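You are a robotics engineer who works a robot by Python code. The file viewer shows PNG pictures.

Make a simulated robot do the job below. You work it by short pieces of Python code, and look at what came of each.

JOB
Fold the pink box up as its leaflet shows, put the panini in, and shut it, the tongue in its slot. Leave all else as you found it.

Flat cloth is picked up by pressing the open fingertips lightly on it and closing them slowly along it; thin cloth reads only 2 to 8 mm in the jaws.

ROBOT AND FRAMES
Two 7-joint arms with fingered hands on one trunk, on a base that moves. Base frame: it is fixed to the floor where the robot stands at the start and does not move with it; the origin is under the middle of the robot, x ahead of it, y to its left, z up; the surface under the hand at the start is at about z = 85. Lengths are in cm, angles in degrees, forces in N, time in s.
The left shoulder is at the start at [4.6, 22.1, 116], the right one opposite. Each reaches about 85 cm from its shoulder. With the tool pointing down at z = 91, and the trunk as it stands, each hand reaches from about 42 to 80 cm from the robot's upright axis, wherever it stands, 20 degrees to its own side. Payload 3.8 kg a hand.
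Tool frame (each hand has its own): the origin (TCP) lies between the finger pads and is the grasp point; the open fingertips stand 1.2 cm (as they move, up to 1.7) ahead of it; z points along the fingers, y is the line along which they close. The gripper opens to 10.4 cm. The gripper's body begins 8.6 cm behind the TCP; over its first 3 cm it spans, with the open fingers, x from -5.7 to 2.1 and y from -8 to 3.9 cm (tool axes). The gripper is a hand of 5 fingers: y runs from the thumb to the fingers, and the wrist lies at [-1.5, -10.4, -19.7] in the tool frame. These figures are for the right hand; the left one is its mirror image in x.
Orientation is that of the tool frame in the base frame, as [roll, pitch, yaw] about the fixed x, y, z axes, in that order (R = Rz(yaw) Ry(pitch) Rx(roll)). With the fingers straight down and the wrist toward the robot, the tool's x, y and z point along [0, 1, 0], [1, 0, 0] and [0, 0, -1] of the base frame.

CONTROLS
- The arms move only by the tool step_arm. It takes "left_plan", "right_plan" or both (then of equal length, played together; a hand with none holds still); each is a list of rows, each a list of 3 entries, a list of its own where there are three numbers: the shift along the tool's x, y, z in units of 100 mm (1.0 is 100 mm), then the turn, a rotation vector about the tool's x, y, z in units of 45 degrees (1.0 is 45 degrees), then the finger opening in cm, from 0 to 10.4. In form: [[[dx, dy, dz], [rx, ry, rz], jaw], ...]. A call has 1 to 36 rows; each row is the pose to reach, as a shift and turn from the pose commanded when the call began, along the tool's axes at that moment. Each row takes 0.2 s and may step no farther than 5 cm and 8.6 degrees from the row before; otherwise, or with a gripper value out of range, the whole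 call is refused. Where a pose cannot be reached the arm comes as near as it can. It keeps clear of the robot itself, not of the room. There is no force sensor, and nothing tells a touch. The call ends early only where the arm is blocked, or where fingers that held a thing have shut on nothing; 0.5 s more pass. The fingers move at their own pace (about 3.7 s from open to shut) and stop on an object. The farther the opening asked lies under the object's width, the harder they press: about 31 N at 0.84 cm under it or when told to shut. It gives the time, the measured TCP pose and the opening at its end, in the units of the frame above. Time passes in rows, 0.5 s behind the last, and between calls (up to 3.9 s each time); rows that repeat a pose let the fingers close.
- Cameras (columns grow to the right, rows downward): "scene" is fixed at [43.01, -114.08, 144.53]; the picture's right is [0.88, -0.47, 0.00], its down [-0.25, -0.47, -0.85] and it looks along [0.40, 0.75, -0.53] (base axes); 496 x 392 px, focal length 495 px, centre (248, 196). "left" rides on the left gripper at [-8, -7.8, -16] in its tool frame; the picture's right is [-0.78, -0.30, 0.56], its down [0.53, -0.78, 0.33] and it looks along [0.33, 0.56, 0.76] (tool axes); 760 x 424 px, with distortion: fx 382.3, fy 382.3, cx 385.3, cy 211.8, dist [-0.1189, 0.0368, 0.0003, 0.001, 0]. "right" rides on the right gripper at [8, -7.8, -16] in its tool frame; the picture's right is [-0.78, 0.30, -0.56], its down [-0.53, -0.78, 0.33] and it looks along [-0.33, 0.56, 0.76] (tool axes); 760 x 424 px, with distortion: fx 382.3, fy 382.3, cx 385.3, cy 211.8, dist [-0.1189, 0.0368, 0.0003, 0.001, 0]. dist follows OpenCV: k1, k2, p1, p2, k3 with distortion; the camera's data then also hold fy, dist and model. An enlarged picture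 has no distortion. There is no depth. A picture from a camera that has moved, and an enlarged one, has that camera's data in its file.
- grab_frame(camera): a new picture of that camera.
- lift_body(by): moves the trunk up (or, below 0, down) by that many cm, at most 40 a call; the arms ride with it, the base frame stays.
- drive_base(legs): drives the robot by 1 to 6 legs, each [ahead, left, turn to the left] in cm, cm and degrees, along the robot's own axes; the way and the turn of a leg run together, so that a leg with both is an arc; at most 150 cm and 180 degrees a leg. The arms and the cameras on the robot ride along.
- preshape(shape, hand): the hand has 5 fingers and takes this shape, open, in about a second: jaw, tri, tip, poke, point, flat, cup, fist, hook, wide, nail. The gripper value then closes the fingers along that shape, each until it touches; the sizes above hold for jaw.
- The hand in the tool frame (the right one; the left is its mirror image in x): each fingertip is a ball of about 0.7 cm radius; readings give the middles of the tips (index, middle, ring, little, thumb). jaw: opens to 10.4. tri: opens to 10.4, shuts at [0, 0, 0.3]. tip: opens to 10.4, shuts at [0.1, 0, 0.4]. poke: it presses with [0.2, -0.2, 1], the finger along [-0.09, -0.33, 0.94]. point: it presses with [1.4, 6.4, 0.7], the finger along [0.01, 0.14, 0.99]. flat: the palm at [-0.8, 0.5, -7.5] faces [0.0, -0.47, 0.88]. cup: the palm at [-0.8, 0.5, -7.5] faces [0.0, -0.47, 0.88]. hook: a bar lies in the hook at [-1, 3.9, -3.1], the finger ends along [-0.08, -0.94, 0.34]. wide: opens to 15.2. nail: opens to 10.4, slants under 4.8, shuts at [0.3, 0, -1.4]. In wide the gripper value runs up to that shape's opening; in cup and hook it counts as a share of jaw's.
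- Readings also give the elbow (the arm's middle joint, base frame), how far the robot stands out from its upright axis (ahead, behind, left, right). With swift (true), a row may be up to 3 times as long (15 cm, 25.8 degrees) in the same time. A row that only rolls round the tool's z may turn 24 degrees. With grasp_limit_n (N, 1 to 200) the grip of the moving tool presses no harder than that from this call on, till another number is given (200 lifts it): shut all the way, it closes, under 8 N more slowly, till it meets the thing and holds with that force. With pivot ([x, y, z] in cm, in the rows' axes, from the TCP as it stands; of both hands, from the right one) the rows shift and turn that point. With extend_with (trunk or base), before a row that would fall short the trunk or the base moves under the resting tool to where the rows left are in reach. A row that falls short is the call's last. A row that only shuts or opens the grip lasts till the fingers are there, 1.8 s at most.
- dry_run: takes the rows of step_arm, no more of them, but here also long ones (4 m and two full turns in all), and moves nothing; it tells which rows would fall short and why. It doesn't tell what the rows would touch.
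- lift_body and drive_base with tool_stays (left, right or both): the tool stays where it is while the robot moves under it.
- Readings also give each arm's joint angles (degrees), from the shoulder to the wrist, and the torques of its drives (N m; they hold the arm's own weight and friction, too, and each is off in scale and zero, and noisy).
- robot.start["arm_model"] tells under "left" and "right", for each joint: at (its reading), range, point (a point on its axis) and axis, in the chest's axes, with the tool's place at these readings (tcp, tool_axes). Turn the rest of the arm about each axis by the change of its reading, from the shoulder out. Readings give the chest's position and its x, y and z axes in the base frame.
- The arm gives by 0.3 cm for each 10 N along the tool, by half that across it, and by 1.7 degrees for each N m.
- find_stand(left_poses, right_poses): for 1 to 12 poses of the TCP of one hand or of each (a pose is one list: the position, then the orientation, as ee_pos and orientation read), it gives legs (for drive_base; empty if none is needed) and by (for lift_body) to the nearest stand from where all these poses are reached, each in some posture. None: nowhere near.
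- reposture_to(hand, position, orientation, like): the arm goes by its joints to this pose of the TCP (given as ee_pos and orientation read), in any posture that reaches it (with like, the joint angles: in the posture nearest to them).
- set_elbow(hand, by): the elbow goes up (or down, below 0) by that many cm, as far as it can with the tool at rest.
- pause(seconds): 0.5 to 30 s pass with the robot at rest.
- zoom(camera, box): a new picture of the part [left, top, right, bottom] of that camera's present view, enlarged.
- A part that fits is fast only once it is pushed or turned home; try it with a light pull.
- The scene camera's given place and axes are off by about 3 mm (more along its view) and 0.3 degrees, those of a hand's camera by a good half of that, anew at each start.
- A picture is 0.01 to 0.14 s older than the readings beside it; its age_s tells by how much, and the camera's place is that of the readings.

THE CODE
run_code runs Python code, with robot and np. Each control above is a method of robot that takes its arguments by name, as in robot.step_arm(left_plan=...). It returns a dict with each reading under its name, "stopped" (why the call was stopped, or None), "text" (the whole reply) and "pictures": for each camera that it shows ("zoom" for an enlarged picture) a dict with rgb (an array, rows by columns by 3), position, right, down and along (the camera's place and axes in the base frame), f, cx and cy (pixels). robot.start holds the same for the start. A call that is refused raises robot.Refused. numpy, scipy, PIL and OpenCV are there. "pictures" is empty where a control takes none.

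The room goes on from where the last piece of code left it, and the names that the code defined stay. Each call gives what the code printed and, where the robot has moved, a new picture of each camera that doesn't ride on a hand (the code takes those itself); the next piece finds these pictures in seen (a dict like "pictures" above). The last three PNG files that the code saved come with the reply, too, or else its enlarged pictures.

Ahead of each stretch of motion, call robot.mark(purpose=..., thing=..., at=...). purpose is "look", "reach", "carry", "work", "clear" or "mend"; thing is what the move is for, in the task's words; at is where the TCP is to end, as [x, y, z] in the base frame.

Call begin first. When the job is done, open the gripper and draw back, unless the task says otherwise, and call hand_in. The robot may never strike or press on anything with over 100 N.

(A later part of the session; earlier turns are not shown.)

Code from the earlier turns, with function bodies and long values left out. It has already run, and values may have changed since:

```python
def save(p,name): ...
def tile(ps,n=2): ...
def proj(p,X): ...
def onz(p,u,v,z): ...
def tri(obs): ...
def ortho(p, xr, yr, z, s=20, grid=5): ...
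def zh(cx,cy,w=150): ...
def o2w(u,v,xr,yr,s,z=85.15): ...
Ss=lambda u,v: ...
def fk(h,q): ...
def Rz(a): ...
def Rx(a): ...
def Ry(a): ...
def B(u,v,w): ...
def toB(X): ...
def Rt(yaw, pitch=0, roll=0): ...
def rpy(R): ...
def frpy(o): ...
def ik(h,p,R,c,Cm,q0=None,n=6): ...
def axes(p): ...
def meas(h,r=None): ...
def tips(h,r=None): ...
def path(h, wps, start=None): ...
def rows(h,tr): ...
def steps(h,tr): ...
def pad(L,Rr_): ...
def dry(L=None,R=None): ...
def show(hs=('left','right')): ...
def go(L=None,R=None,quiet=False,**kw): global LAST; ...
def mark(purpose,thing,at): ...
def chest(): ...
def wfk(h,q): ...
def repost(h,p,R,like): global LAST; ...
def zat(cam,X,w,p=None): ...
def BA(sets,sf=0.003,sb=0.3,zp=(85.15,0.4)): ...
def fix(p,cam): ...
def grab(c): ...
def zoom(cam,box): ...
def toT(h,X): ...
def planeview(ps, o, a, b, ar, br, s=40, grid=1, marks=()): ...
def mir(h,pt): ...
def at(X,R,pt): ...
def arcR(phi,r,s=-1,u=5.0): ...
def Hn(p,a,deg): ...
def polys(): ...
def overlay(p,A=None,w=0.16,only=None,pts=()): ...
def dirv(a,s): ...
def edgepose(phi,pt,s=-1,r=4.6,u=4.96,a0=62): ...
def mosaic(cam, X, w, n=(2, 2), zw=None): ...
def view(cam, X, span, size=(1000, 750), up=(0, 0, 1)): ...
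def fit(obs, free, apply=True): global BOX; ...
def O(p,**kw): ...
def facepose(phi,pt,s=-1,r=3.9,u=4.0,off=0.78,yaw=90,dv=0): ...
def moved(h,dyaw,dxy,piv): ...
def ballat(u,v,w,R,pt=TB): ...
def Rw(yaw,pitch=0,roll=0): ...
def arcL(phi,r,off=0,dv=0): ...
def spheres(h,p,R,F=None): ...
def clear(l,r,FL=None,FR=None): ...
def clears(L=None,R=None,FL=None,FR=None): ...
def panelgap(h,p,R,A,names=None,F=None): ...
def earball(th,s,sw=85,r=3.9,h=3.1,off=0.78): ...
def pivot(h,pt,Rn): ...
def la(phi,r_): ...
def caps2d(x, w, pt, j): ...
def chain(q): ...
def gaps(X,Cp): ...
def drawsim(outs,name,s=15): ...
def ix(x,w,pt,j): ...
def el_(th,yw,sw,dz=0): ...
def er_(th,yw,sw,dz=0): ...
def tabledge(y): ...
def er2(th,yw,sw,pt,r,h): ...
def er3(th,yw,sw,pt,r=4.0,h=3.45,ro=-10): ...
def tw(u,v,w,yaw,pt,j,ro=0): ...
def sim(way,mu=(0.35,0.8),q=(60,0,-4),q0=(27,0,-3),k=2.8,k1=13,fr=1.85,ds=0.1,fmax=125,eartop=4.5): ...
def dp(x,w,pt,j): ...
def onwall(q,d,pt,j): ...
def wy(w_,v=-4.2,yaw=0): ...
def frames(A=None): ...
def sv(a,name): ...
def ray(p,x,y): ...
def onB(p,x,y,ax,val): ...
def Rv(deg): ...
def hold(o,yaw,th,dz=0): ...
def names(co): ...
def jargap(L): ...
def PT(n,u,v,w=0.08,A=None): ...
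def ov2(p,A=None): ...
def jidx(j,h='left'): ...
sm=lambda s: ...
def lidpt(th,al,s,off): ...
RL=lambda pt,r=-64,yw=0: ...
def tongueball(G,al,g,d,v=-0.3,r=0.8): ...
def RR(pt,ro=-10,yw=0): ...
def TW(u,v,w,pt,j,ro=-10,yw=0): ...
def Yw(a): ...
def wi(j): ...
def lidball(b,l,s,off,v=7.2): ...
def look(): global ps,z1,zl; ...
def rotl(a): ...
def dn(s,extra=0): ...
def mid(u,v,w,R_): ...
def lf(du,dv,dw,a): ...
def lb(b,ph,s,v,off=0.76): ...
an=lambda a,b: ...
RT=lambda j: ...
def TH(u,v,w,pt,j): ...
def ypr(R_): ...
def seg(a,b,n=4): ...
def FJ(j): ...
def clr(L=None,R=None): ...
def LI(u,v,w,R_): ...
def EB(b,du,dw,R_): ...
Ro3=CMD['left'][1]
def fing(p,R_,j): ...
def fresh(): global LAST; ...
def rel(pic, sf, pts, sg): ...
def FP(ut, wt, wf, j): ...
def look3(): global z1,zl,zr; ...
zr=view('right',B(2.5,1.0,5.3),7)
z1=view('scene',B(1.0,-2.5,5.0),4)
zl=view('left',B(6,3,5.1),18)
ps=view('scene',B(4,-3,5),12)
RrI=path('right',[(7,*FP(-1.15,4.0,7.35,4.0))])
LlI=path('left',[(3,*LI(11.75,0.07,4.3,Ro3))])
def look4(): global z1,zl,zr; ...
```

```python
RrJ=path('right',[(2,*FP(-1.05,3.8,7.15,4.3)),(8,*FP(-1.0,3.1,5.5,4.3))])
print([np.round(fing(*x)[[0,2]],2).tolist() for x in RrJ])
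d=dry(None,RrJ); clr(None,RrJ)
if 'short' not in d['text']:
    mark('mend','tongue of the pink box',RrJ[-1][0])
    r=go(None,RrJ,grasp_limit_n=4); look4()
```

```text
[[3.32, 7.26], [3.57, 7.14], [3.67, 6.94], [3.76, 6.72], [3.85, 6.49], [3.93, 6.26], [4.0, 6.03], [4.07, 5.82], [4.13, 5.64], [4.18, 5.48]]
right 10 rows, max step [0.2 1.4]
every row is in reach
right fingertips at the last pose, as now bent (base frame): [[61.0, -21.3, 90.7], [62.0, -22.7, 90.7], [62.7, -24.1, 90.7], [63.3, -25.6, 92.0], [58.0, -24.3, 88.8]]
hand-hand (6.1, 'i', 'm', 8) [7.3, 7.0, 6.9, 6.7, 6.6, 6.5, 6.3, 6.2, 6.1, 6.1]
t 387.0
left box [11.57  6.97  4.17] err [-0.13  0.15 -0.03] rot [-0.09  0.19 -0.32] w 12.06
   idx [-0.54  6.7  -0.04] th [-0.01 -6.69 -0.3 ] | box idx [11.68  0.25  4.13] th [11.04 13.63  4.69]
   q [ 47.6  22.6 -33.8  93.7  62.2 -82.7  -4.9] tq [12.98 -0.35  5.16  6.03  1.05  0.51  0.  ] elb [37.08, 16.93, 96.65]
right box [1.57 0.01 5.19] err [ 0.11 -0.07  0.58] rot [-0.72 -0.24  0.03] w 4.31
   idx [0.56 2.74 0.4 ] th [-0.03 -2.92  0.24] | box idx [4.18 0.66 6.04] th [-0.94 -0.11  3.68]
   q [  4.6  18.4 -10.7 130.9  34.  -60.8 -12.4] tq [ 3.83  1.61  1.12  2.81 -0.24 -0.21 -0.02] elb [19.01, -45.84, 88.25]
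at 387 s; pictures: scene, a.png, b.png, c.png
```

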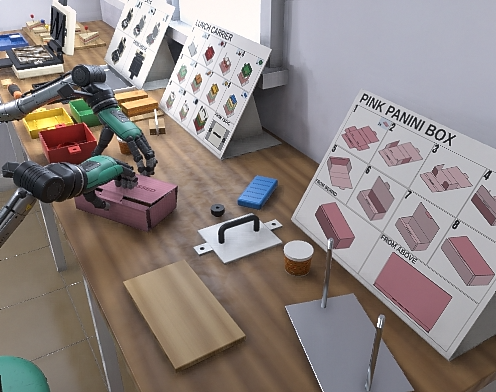

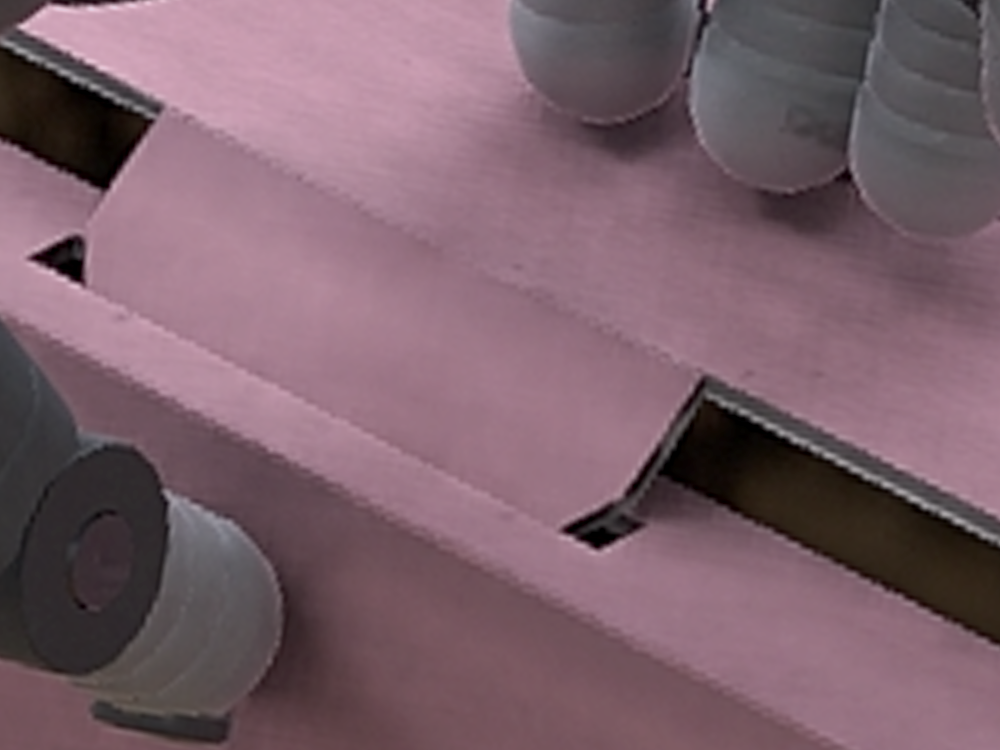

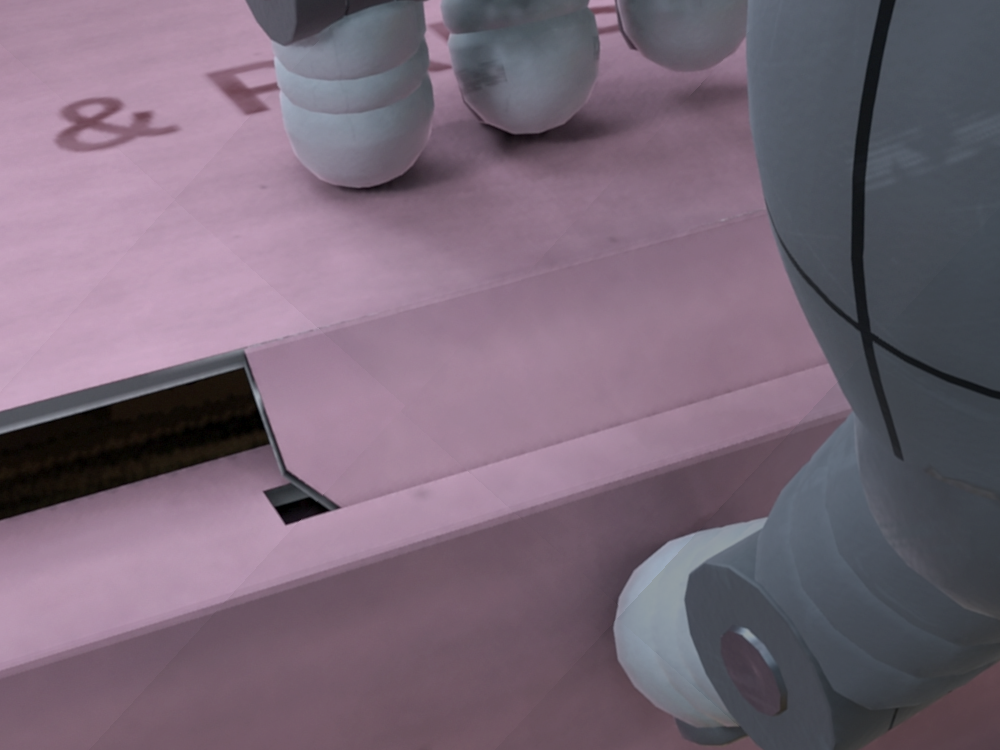

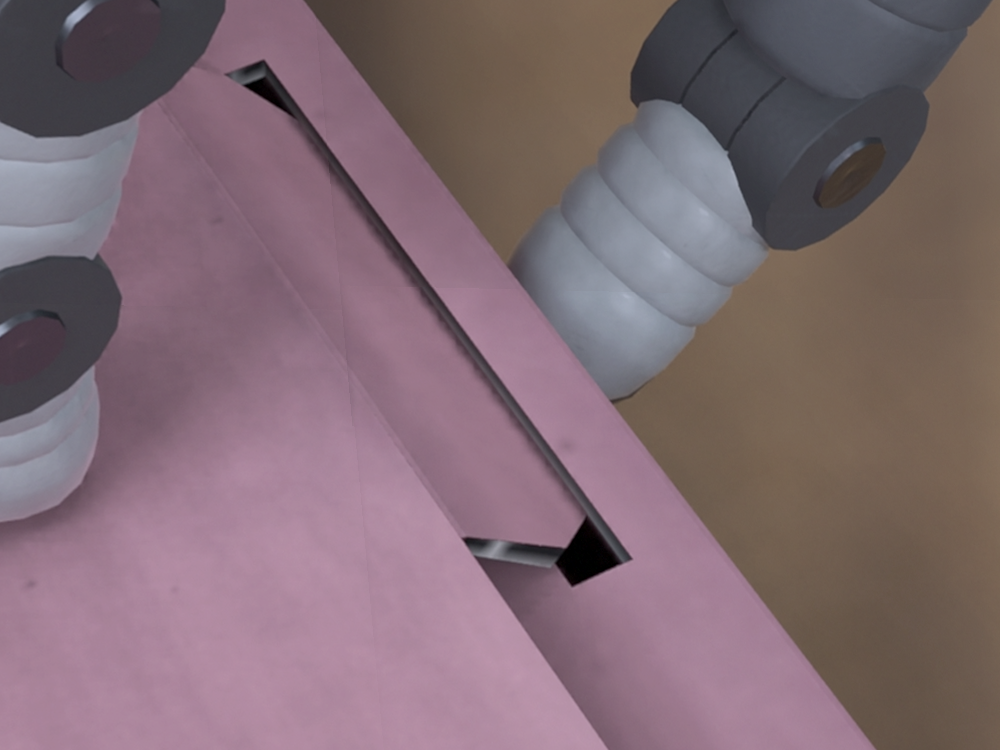

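```python
rel(z1,(598,549),dict(sh=(622,497,2.68),root=(705,376,2.68),sr=(646,523,2.87)),-1)
RrI=path('right',[(3,*FP(-1.05,3.6,6.1,4.3)),(6,*FP(-1.15,3.8,7.2,4.3)),(3,*FP(-1.15,3.55,7.2,4.3))])
LlI=path('left',[(3,*LI(11.95,0.07,4.3,Ro3)),(6,None,None,None),(4,*LI(11.35,0.07,4.3,Ro3))])
mark('mend','tongue of the pink box',RrI[-1][0])
r=go(LlI,RrI); look4()
```

```text
slot f [ 0.43 -2.82  4.9 ] {'sh': [0.43, 0.16], 'root': [1.26, 0.79], 'sr': [0.48, 0.0]}
t 390.0
left box [11.28  7.03  4.15] err [-0.02  0.21 -0.05] rot [-0.06  0.19 -0.23] w 12.2
   idx [-0.51  6.74 -0.23] th [-0.01 -6.69 -0.3 ] | box idx [11.46  0.27  4.28] th [10.76 13.68  4.67]
   q [ 47.4  22.7 -33.9  94.5  62.2 -82.7  -4.5] tq [12.59 -0.35  5.38  5.43  0.72  0.53  0.  ] elb [36.91, 16.75, 96.5]
right box [0.81 0.08 5.69] err [-0.03  0.01  0.05] rot [ 0.37 -0.16  0.03] w 4.11
   idx [0.56 2.74 0.4 ] th [-0.06 -2.91  0.35] | box idx [3.14 0.71 7.15] th [-1.19 -0.05  3.54]
   q [ -6.4  20.2  -7.  131.9  44.7 -39.9 -23.7] tq [5.5  1.82 1.94 6.82 0.34 1.03 0.03] elb [13.73, -46.85, 88.54]
at 390 s; pictures: scene, a.png, b.png, c.png
```

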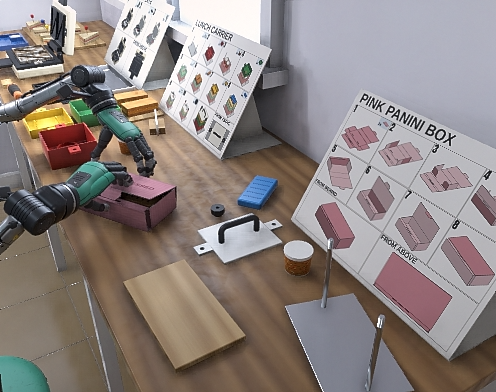

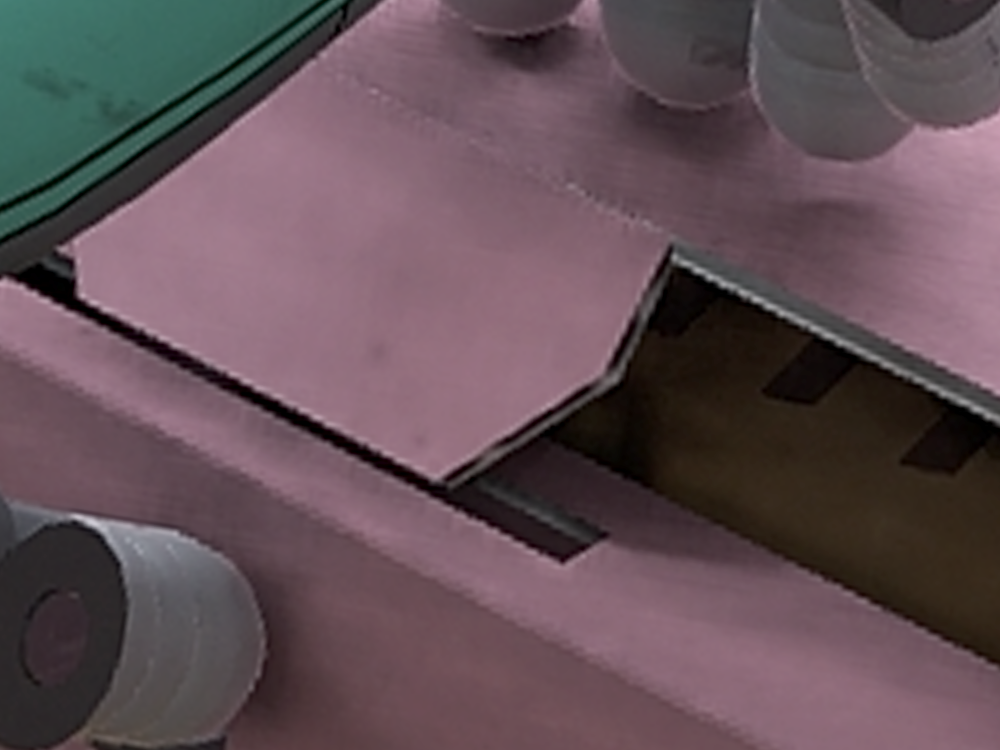

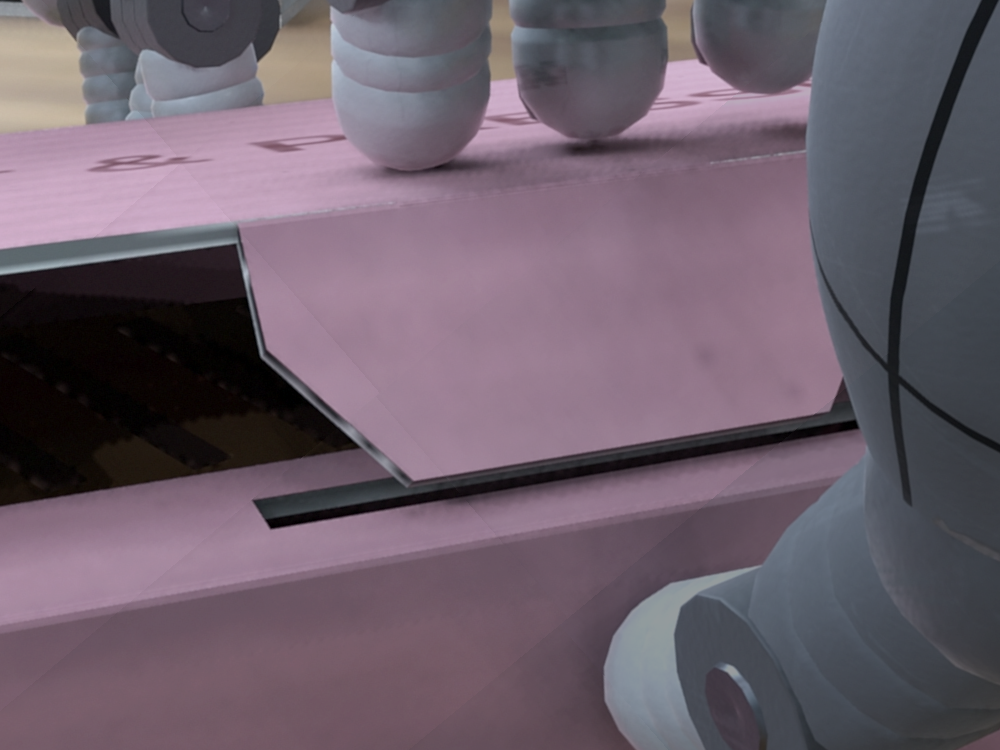

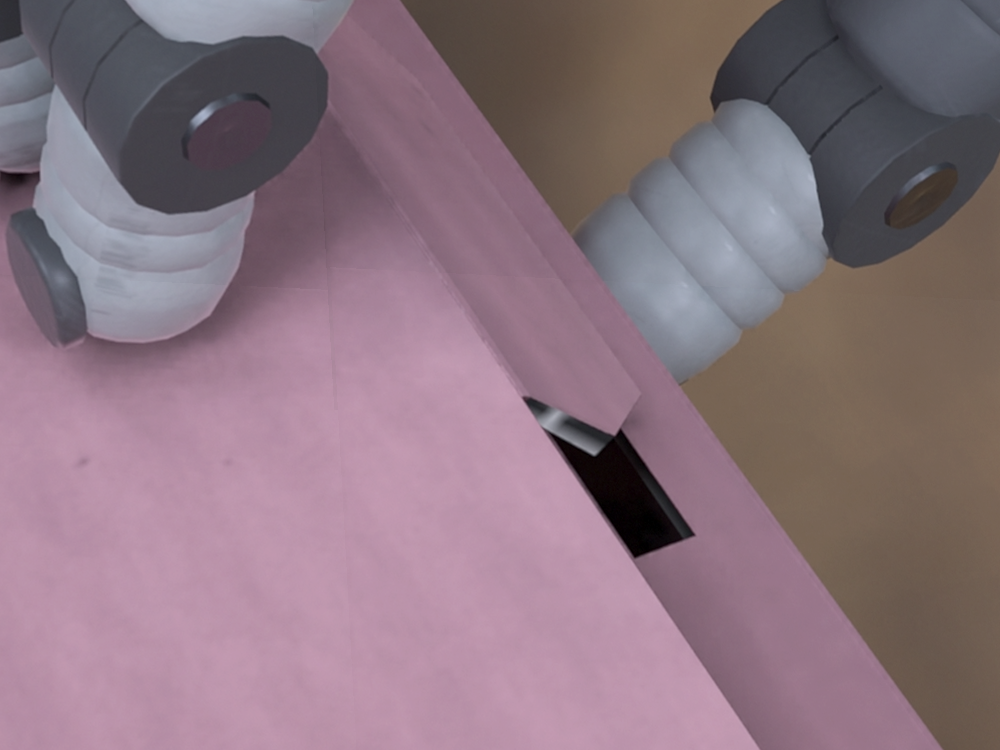

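```python
rel(z1,(563,564),dict(tip=(438,482,1.79),sh=(606,372,2.68),root=(671,245,2.68),sr=(611,536,2.87)),-1)
RrJ=path('right',[(4,*FP(-1.05,3.5,7.15,4.3)),(9,*FP(-1.05,3.1,5.55,4.3))])
LlJ=path('left',[(4,*LI(10.9,0.07,4.3,Ro3))])
d=dry(LlJ,RrJ); clr(LlJ,RrJ)
if 'short' not in d['text']:
    mark('mend','tongue of the pink box',RrJ[-1][0])
    r=go(LlJ,RrJ); look4()
```

```text
slot f [ 0.12 -2.79  4.9 ] {'tip': [-0.15, 0.27], 'sh': [0.62, 1.21], 'root': [1.26, 1.97], 'sr': [0.48, 0.02]}
left 13 rows, max step [0.1 0. ]
right 13 rows, max step [0.1 1.6]
every row is in reach
left fingertips at the last pose, as now bent (base frame): [[67.2, -17.7, 89.6], [68.4, -16.7, 89.0], [69.7, -15.7, 88.9], [71.2, -14.1, 90.4], [59.1, -7.0, 90.0]]
right fingertips at the last pose, as now bent (base frame): [[61.3, -21.1, 90.8], [62.4, -22.4, 90.9], [63.2, -23.8, 91.1], [63.9, -25.3, 92.4], [57.5, -24.7, 88.4]]
hand-hand (5.3, 'i', 'm', 12) [6.9, 6.7, 6.6, 6.4, 6.3, 6.2, 6.0, 5.9, 5.8, 5.6, 5.5, 5.4, 5.3]
t 393.1
left box [10.8   6.84  4.13] err [-0.06  0.02 -0.07] rot [-0.01  0.3  -0.04] w 12.15
   idx [-0.51  6.66 -0.13] th [-0.01 -6.69 -0.3 ] | box idx [10.92  0.16  4.17] th [10.3  13.5   4.65]
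   q [ 47.   22.7 -34.   95.4  61.9 -82.8  -3.8] tq [13.17  0.02  5.19  5.34  0.79  0.44  0.05] elb [36.86, 16.62, 96.59]
right box [1.41 0.11 4.82] err [0.02 0.02 0.19] rot [-0.46 -0.01  0.25] w 4.34
   idx [0.56 2.74 0.4 ] th [ 0.   -3.02  0.36] | box idx [4.02 0.75 5.69] th [-1.13  0.03  3.15]
   q [  3.8  18.3 -10.3 130.9  34.4 -59.9 -13. ] tq [ 4.81  1.89  1.64  4.63  0.    0.42 -0.05] elb [18.33, -46.3, 87.9]
at 393 s; pictures: scene, a.png, b.png, c.png
```

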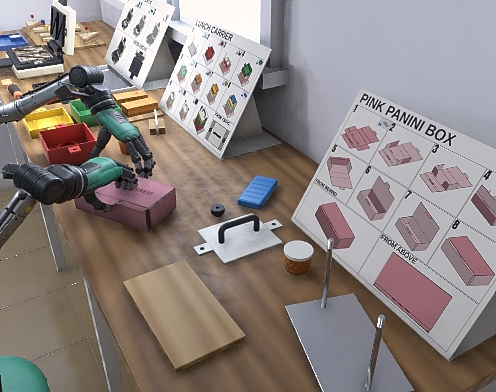

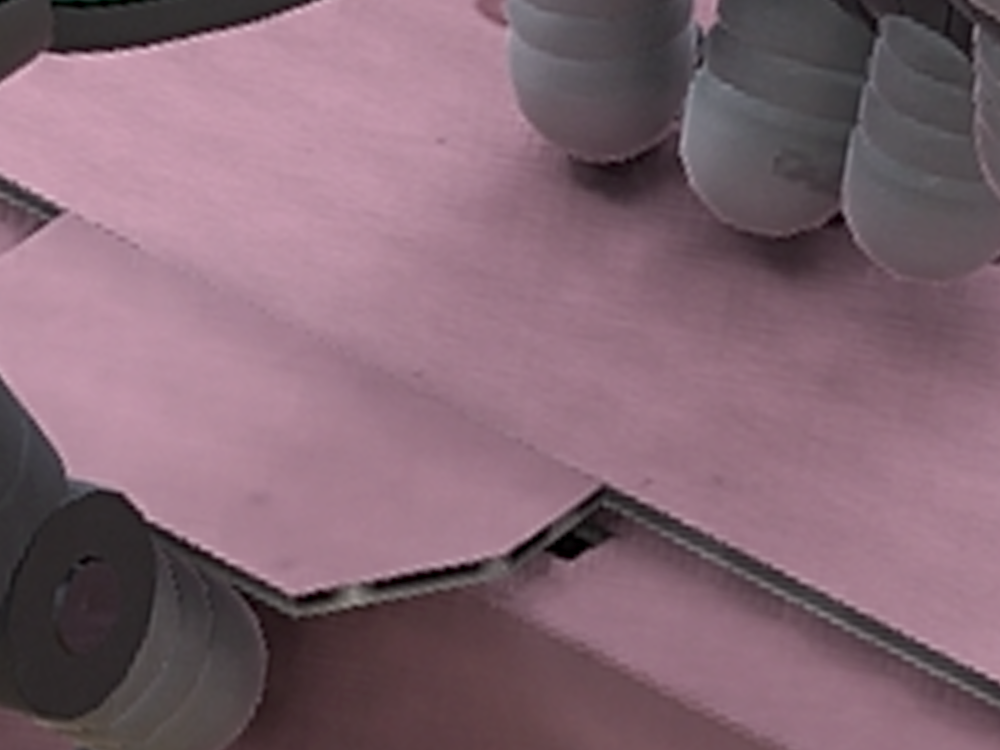

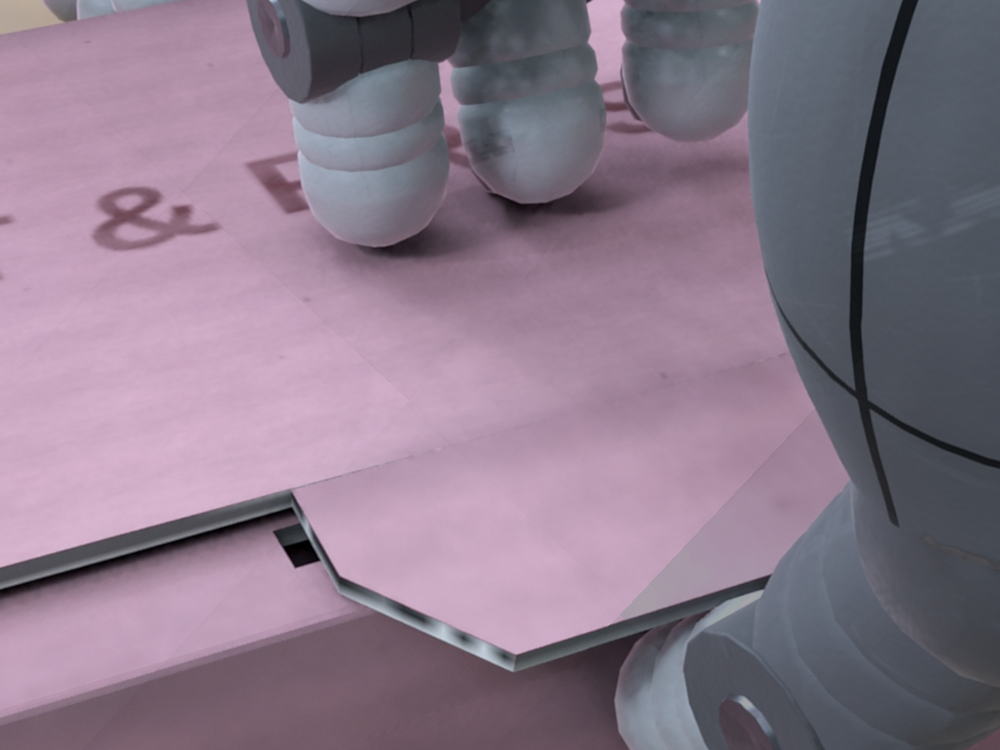

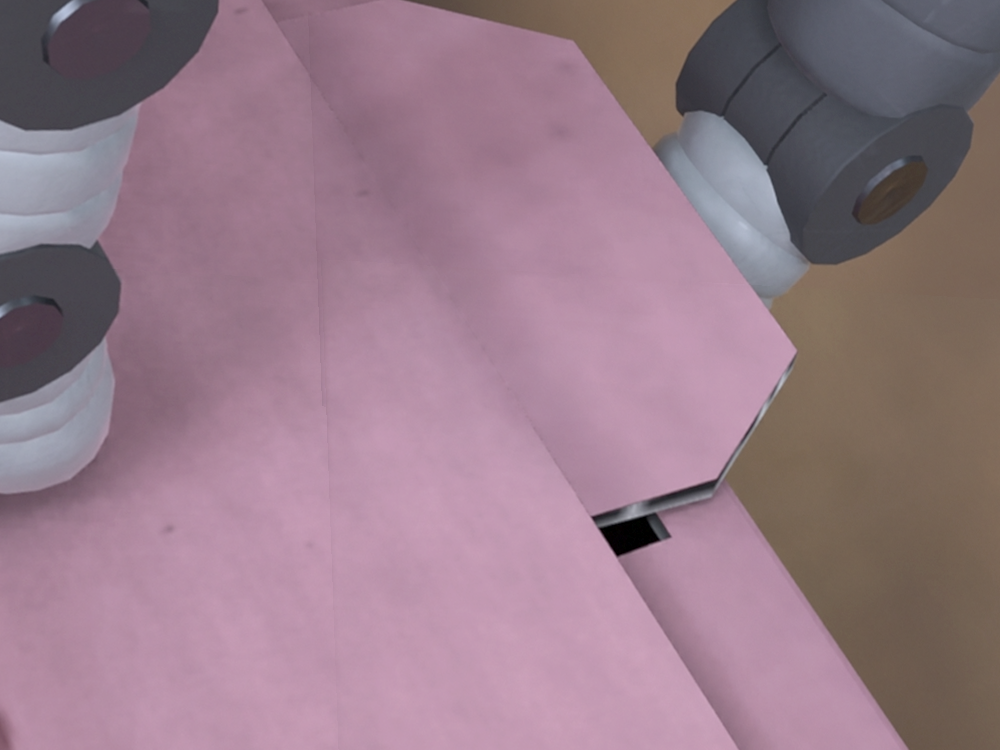

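```python
rel(z1,(566,562),dict(tip=(295,597,1.79),sh=(505,553,2.68),root=(604,484,2.68),sr=(614,535,2.87)),-1)
RrI=path('right',[(2,None,None,None),(8,*FP(-1.05,3.7,7.15,4.3)),(4,*FP(-1.05,3.8,7.2,4.3))])
LlI=path('left',[(9,None,None,None),(5,*LI(12.05,0.07,4.3,Ro3))])
mark('mend','tongue of the pink box',RrI[-1][0])
r=go(LlI,RrI); look4()
```

```text
slot f [ 0.15 -2.79  4.9 ] {'tip': [-1.58, -0.06], 'sh': [-0.41, 0.17], 'root': [0.57, 0.31], 'sr': [0.48, 0.01]}
t 396.3
left box [11.98  6.89  4.21] err [-0.03  0.07  0.01] rot [0.02 0.2  0.06] w 12.26
   idx [-0.69  6.56 -0.22] th [-0.01 -6.69 -0.3 ] | box idx [11.93  0.29  4.39] th [11.49 13.54  4.73]
   q [ 48.   22.6 -33.6  93.3  62.6 -82.9  -5.5] tq [14.08  0.04  5.38  4.95  0.48  0.61  0.  ] elb [37.11, 16.81, 96.77]
right box [1.1  0.06 5.88] err [ 0.05 -0.02  0.1 ] rot [-0.35 -0.12  0.32] w 4.21
   idx [0.56 2.74 0.4 ] th [ 0.03 -2.91  0.27] | box idx [3.49 0.68 7.24] th [-1.04  0.03  3.89]
   q [ -4.   18.9  -7.2 132.1  41.8 -45.  -21. ] tq [5.8  0.9  1.88 6.98 0.39 1.08 0.01] elb [14.68, -46.43, 88.41]
at 396 s; pictures: scene, a.png, b.png, c.png
```

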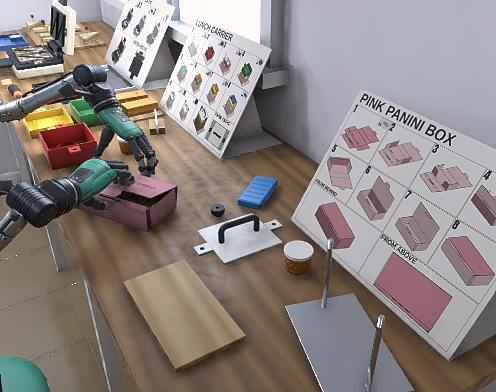

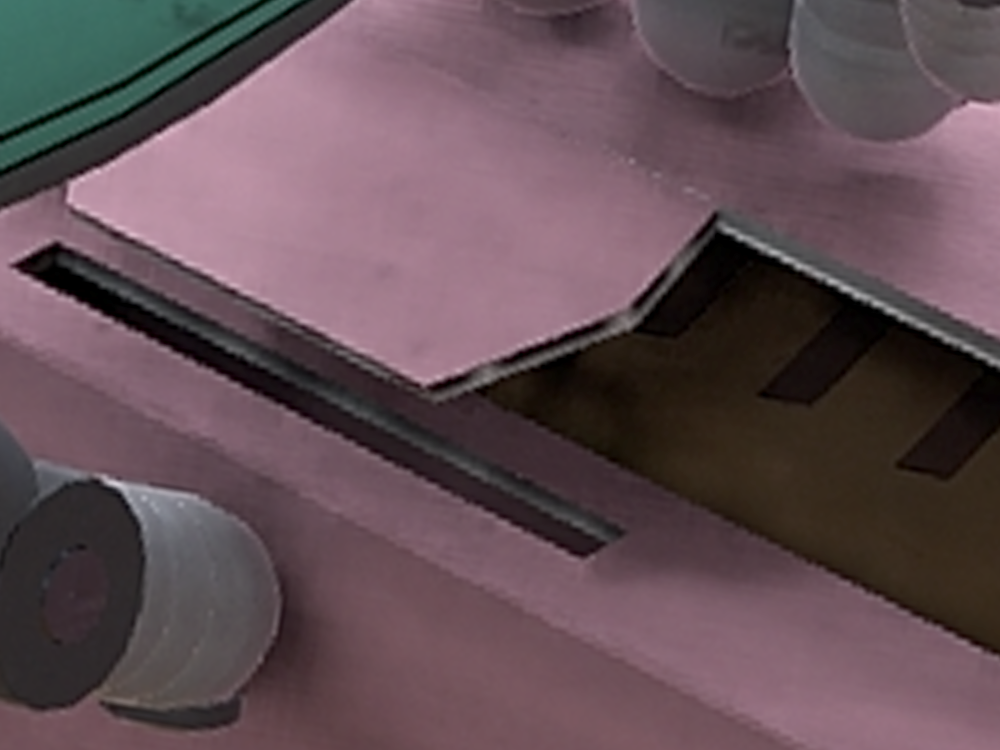

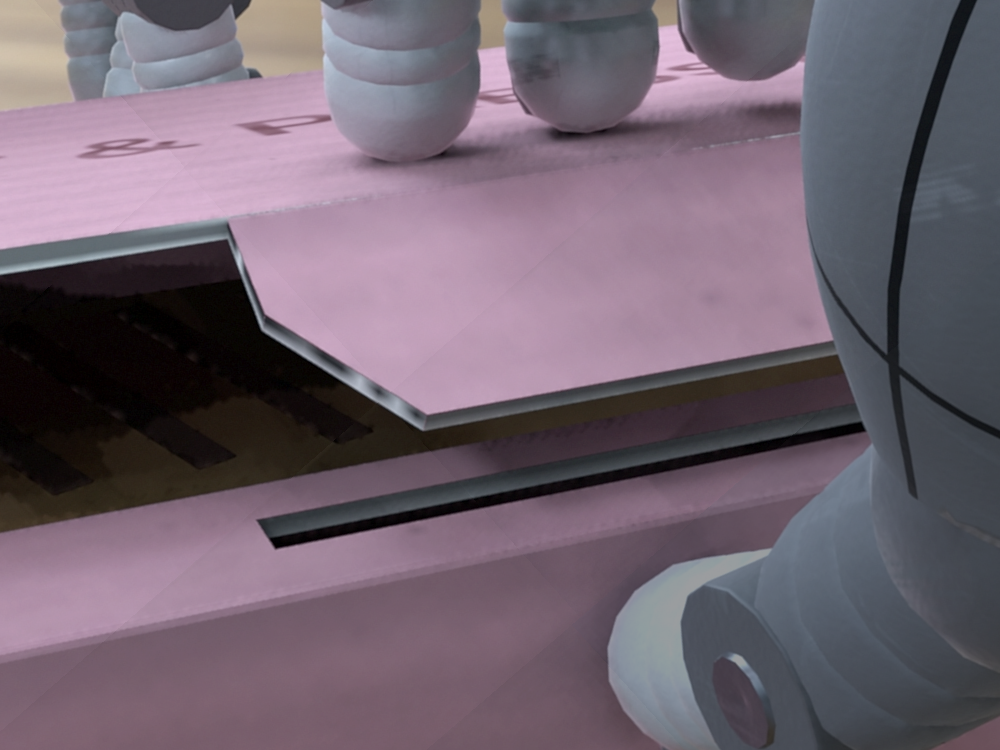

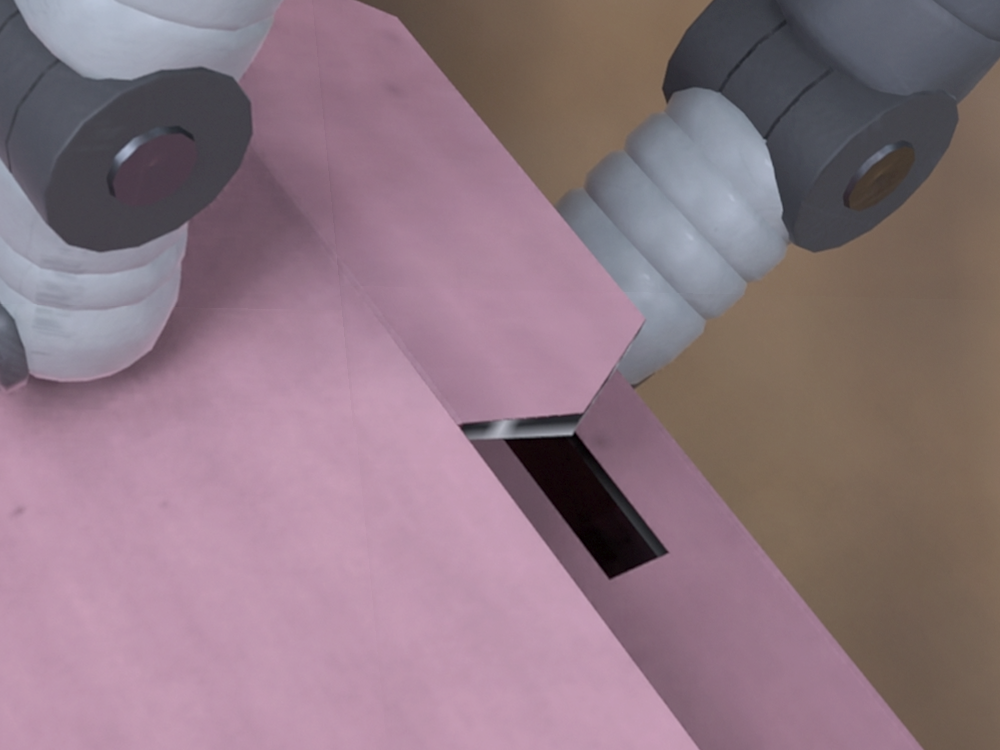

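```python
rel(z1,(583,558),dict(tip=(428,387,1.79),tipl=(436,402,1.79),sh=(629,309,2.68),root=(717,211,2.68),sr=(628,532,2.87)),-1)
rel(zr,(274,548),dict(tip=(428,414,1.79),tipl=(424,430,1.79),sh=(266,315,2.68),root=(228,221,2.68),sr=(256,520,2.87)),1)
rel(zl,(669,552),dict(tip=(644,320,1.79),sh=(583,413,2.68),root=(461,424,2.68),sr=(609,578,2.87)),1)
```

```text
slot f [ 0.27 -2.83  4.9 ] {'tip': [-0.44, 1.12], 'tipl': [-0.36, 0.96], 'sh': [0.64, 1.66], 'root': [1.51, 2.09], 'sr': [0.45, 0.02]}
slot f [0.   3.17 4.9 ] {'tip': [-0.46, 1.13], 'tipl': [-0.37, 0.96], 'sh': [0.58, 1.65], 'root': [1.49, 2.07], 'sr': [0.45, 0.01]}
slot f [0.29 2.97 4.9 ] {'tip': [-0.42, 1.14], 'sh': [0.62, 1.67], 'root': [1.53, 2.09], 'sr': [0.49, 0.02]}
at 396 s; pictures: none, as the robot has not moved
```

```python
RrK=path('right',[(4,*FP(-1.1,4.0,7.05,4.3)),(5,*FP(-1.1,3.9,6.42,4.3))])
LlK=path('left',[(4,*LI(12.68,0.07,4.25,Ro3))])
print([np.round(fing(*x)[[0,2]],2).tolist() for x in RrK])
mark('work','tongue of the pink box',RrK[-1][0])
r=go(LlK,RrK)
def look5():
    global z1,zr,zl
    z1=view('scene',B(1.0,-2.2,5.3),4); zr=view('right',B(1.0,2.0,5.3),4); zl=view('left',B(1.0,2.0,5.3),4)
    sv(z1,'a.png'); sv(zr,'b.png'); sv(zl,'c.png')
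look5()
```

```text
[[3.58, 7.15], [3.62, 7.11], [3.67, 7.08], [3.72, 7.04], [3.79, 6.93], [3.85, 6.79], [3.92, 6.65], [3.98, 6.51], [4.02, 6.4]]
t 398.4
left box [12.65  7.    4.11] err [ 0.02  0.18 -0.04] rot [0.02 0.2  0.06] w 12.26
   idx [-0.69  6.56 -0.22] th [-0.01 -6.69 -0.3 ] | box idx [12.6   0.4   4.29] th [12.16 13.66  4.63]
   q [ 48.5  22.6 -33.4  91.8  63.  -82.8  -6.6] tq [13.98  0.55  5.43  4.95  0.47  0.6   0.04] elb [37.71, 16.55, 96.97]
right box [1.36 0.18 5.34] err [ 0.04  0.09 -0.13] rot [ 0.02 -0.1   0.2 ] w 4.25
   idx [0.56 2.74 0.4 ] th [ 0.03 -2.91  0.27] | box idx [3.97 0.82 6.22] th [-1.11  0.13  3.78]
   q [  4.2  18.1 -10.1 131.7  34.2 -60.9 -12.5] tq [6.65 0.62 1.71 6.3  0.3  0.82 0.05] elb [18.8, -45.86, 87.69]
at 398 s; pictures: scene, a.png, b.png, c.png
```

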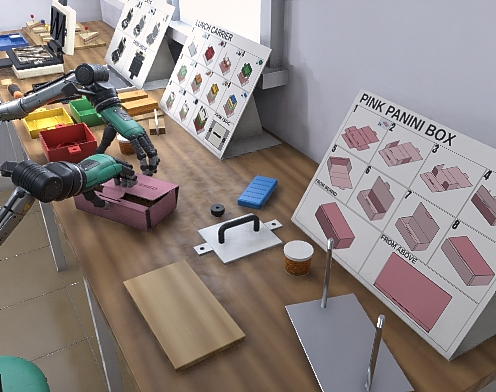

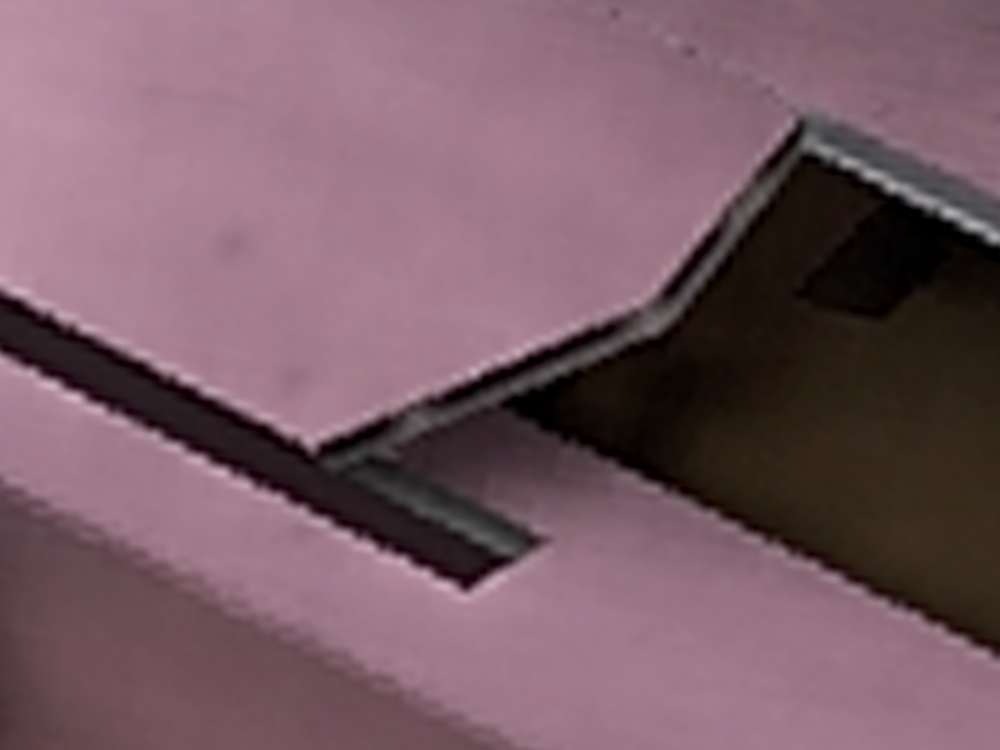

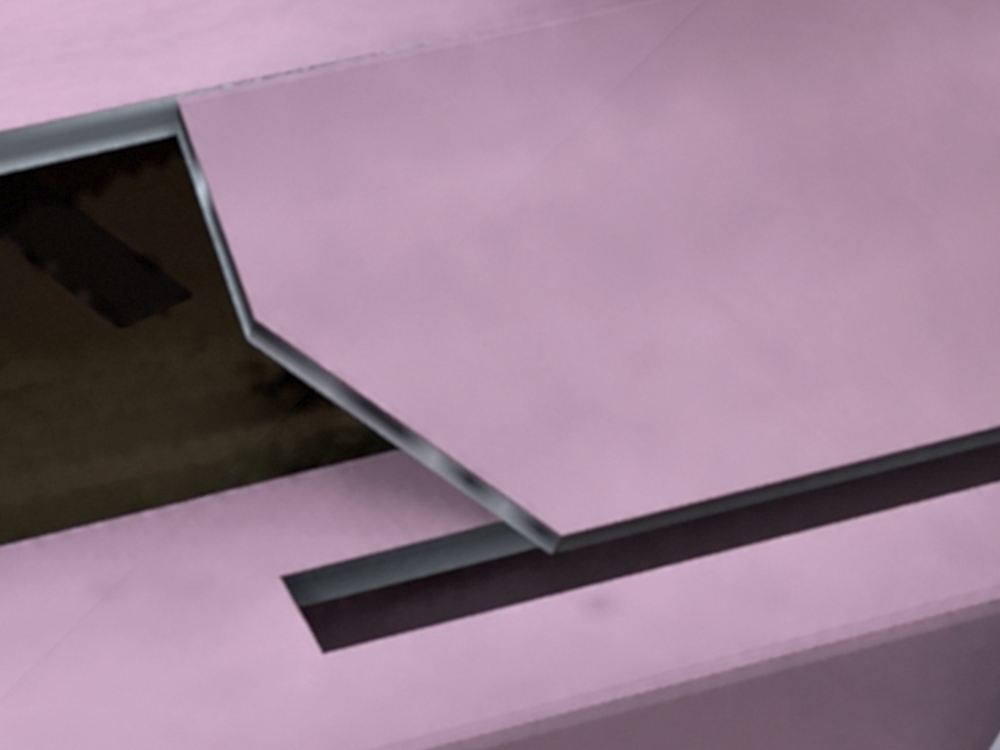

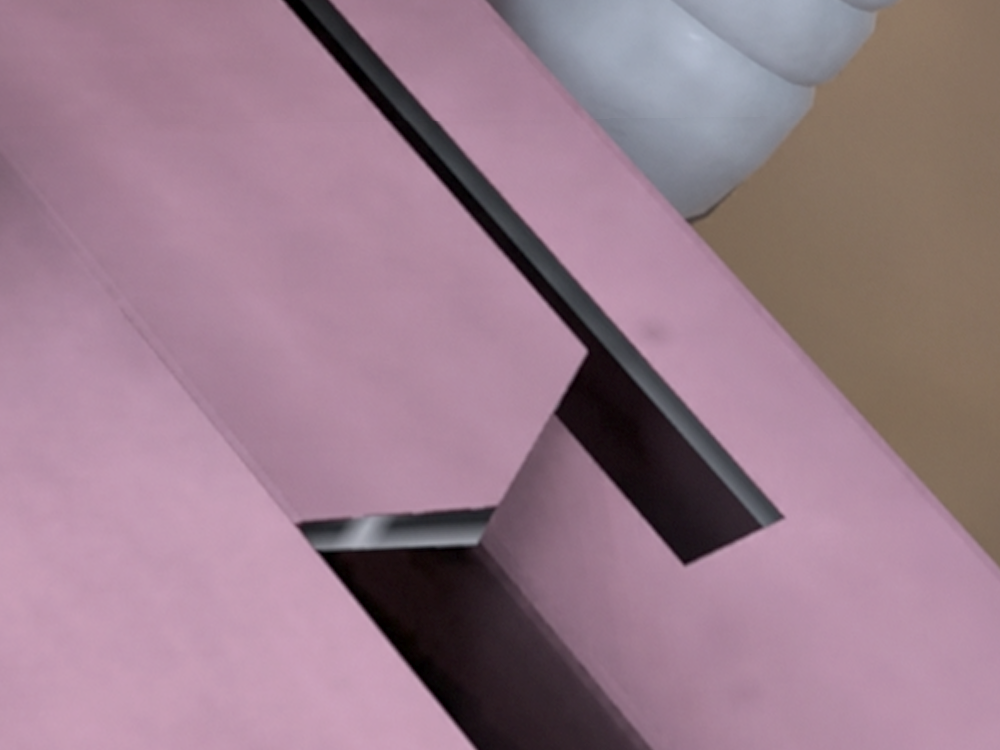

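```python
rel(z1,(466,592),dict(tip=(315,450,1.79),sh=(648,297,2.68),root=(803,116,2.68),sr=(552,540,2.87)),-1)
RrK=path('right',[(2,*FP(-1.1,3.8,6.3,4.3)),(2,None,None,None),(2,*FP(-1.1,3.8,6.38,4.3))])
LlK=path('left',[(1,None,None,None),(5,*LI(12.1,0.07,4.3,Ro3))])
mark('work','tongue of the pink box',RrK[-1][0])
r=go(LlK,RrK); look5()
```

```text
slot f [ 0.18 -2.81  4.9 ] {'tip': [0.24, 0.1], 'sh': [1.23, 0.76], 'root': [2.13, 1.22], 'sr': [0.49, 0.03]}
t 400.0
left box [11.98  6.92  4.05] err [-0.07  0.1  -0.15] rot [-0.01  0.2  -0.03] w 12.17
   idx [-0.56  6.73 -0.18] th [-0.01 -6.69 -0.3 ] | box idx [12.08  0.16  4.15] th [11.48 13.57  4.57]
   q [ 48.   22.6 -33.6  93.1  62.6 -82.8  -5.6] tq [13.13  0.18  5.56  4.92  0.63  0.46  0.01] elb [37.41, 16.63, 96.72]
right box [1.21 0.01 5.43] err [-0.09 -0.07  0.03] rot [ 0.1  -0.15  0.07] w 4.25
   idx [0.56 2.74 0.4 ] th [ 0.03 -2.91  0.27] | box idx [3.81 0.66 6.34] th [-1.24 -0.04  3.85]
   q [  3.4  18.3  -9.7 131.9  34.8 -59.6 -13.2] tq [ 6.51  1.44  2.36  6.38  0.08  0.93 -0.04] elb [18.22, -45.77, 87.93]
at 400 s; pictures: scene, a.png, b.png, c.png
```

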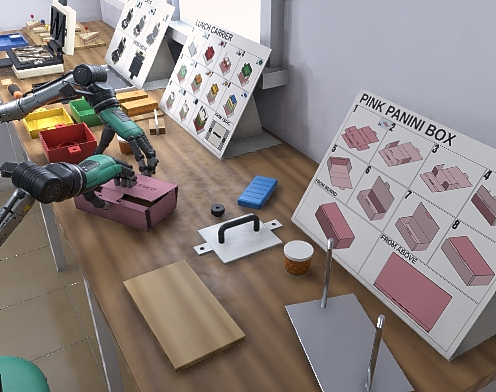

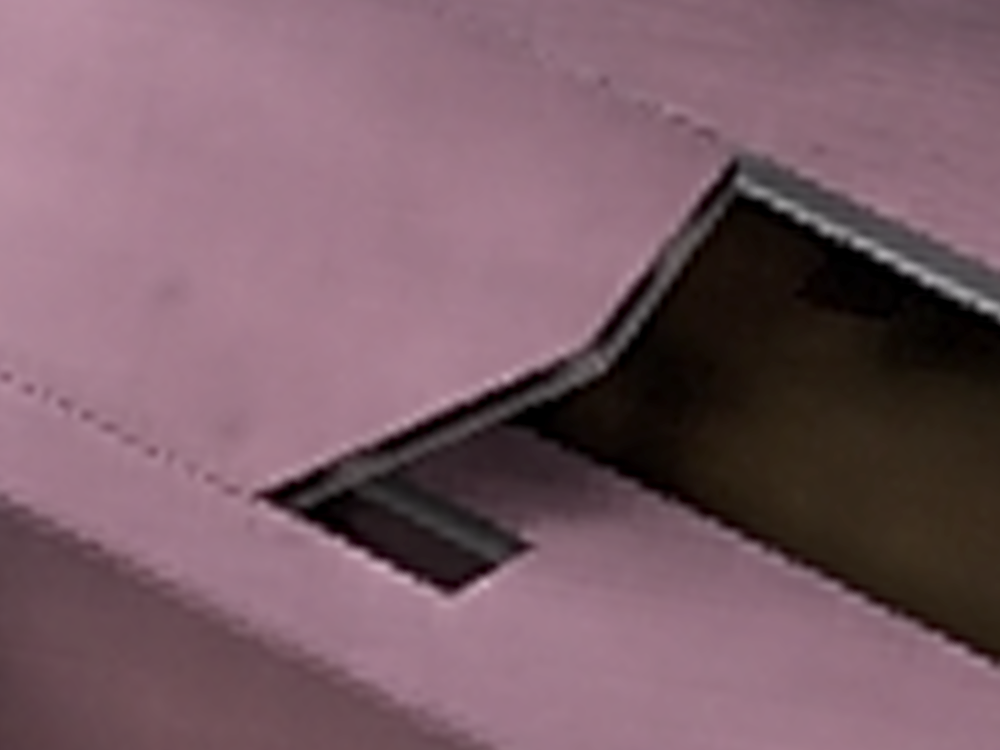

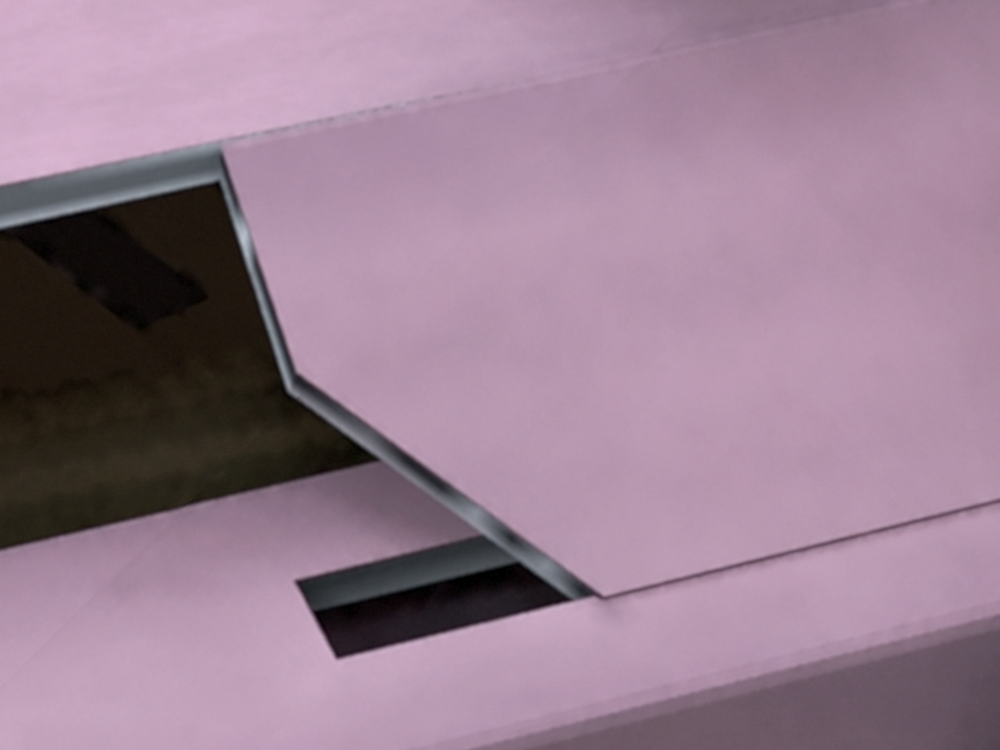

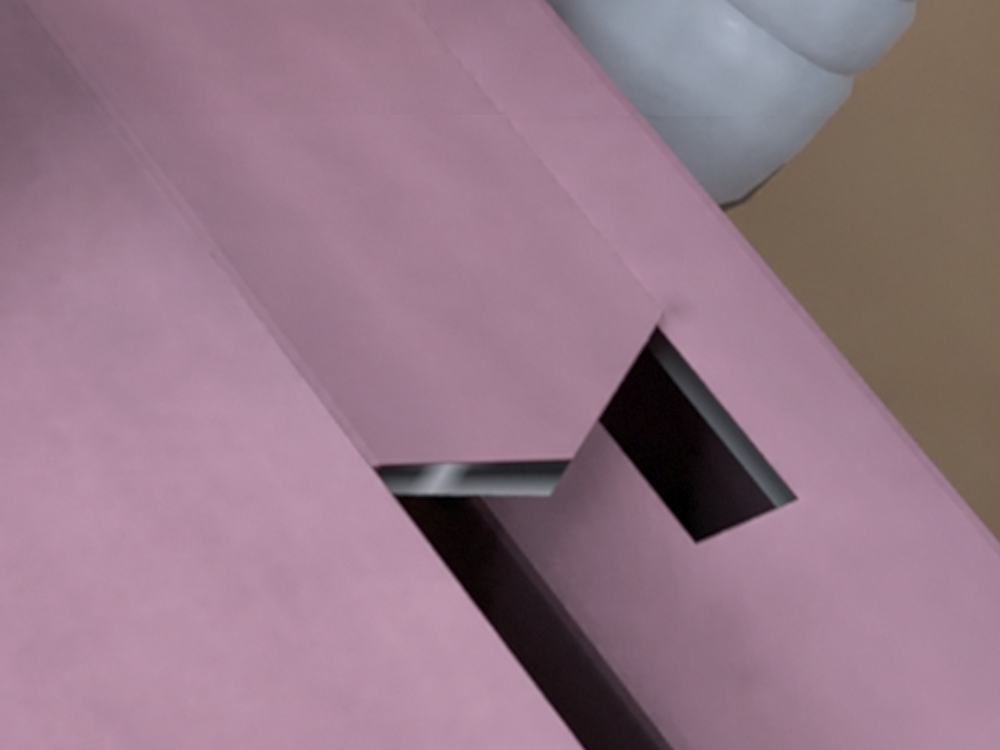

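```python
rel(z1,(452,599),dict(tip=(256,495,1.79),sh=(592,342,2.68),root=(738,155,2.68),sr=(536,546,2.87)),-1)
RrK=path('right',[(3,*FP(-1.08,3.62,6.15,4.3))])
LlK=path('left',[(2,*LI(12.27,0.07,4.3,Ro3))])
mark('work','tongue of the pink box',RrK[-1][0])
r=go(LlK,RrK); look5(); ps=view('scene',B(10.5,-9.6,4.8),4); sv(ps,'c.png')
```

```text
slot f [ 0.11 -2.81  4.9 ] {'tip': [-0.02, 0.03], 'sh': [0.99, 0.69], 'root': [1.83, 1.2], 'sr': [0.48, 0.04]}
t 400.7
left box [12.22  6.95  4.12] err [-0.01  0.13 -0.08] rot [ 0.09  0.2  -0.03] w 12.19
   idx [-0.59  6.56 -0.15] th [-0.01 -6.69 -0.3 ] | box idx [12.25  0.36  4.19] th [11.72 13.61  4.65]
   q [ 48.2  22.5 -33.6  92.6  62.7 -82.8  -5.9] tq [14.25  0.63  5.82  4.89  0.69  0.55  0.08] elb [37.49, 16.84, 96.81]
right box [1.4  0.05 5.33] err [ 0.06 -0.03  0.14] rot [-0.06  0.03  0.16] w 4.28
   idx [0.56 2.74 0.4 ] th [-0.01 -2.93  0.29] | box idx [4.   0.7  6.22] th [-1.07 -0.03  3.74]
   q [  3.9  18.1 -10.1 131.6  34.3 -60.3 -12.7] tq [ 6.62  1.4   1.92  5.88  0.32  0.85 -0.04] elb [18.57, -45.79, 87.96]
at 401 s; pictures: scene, a.png, b.png, c.png
```

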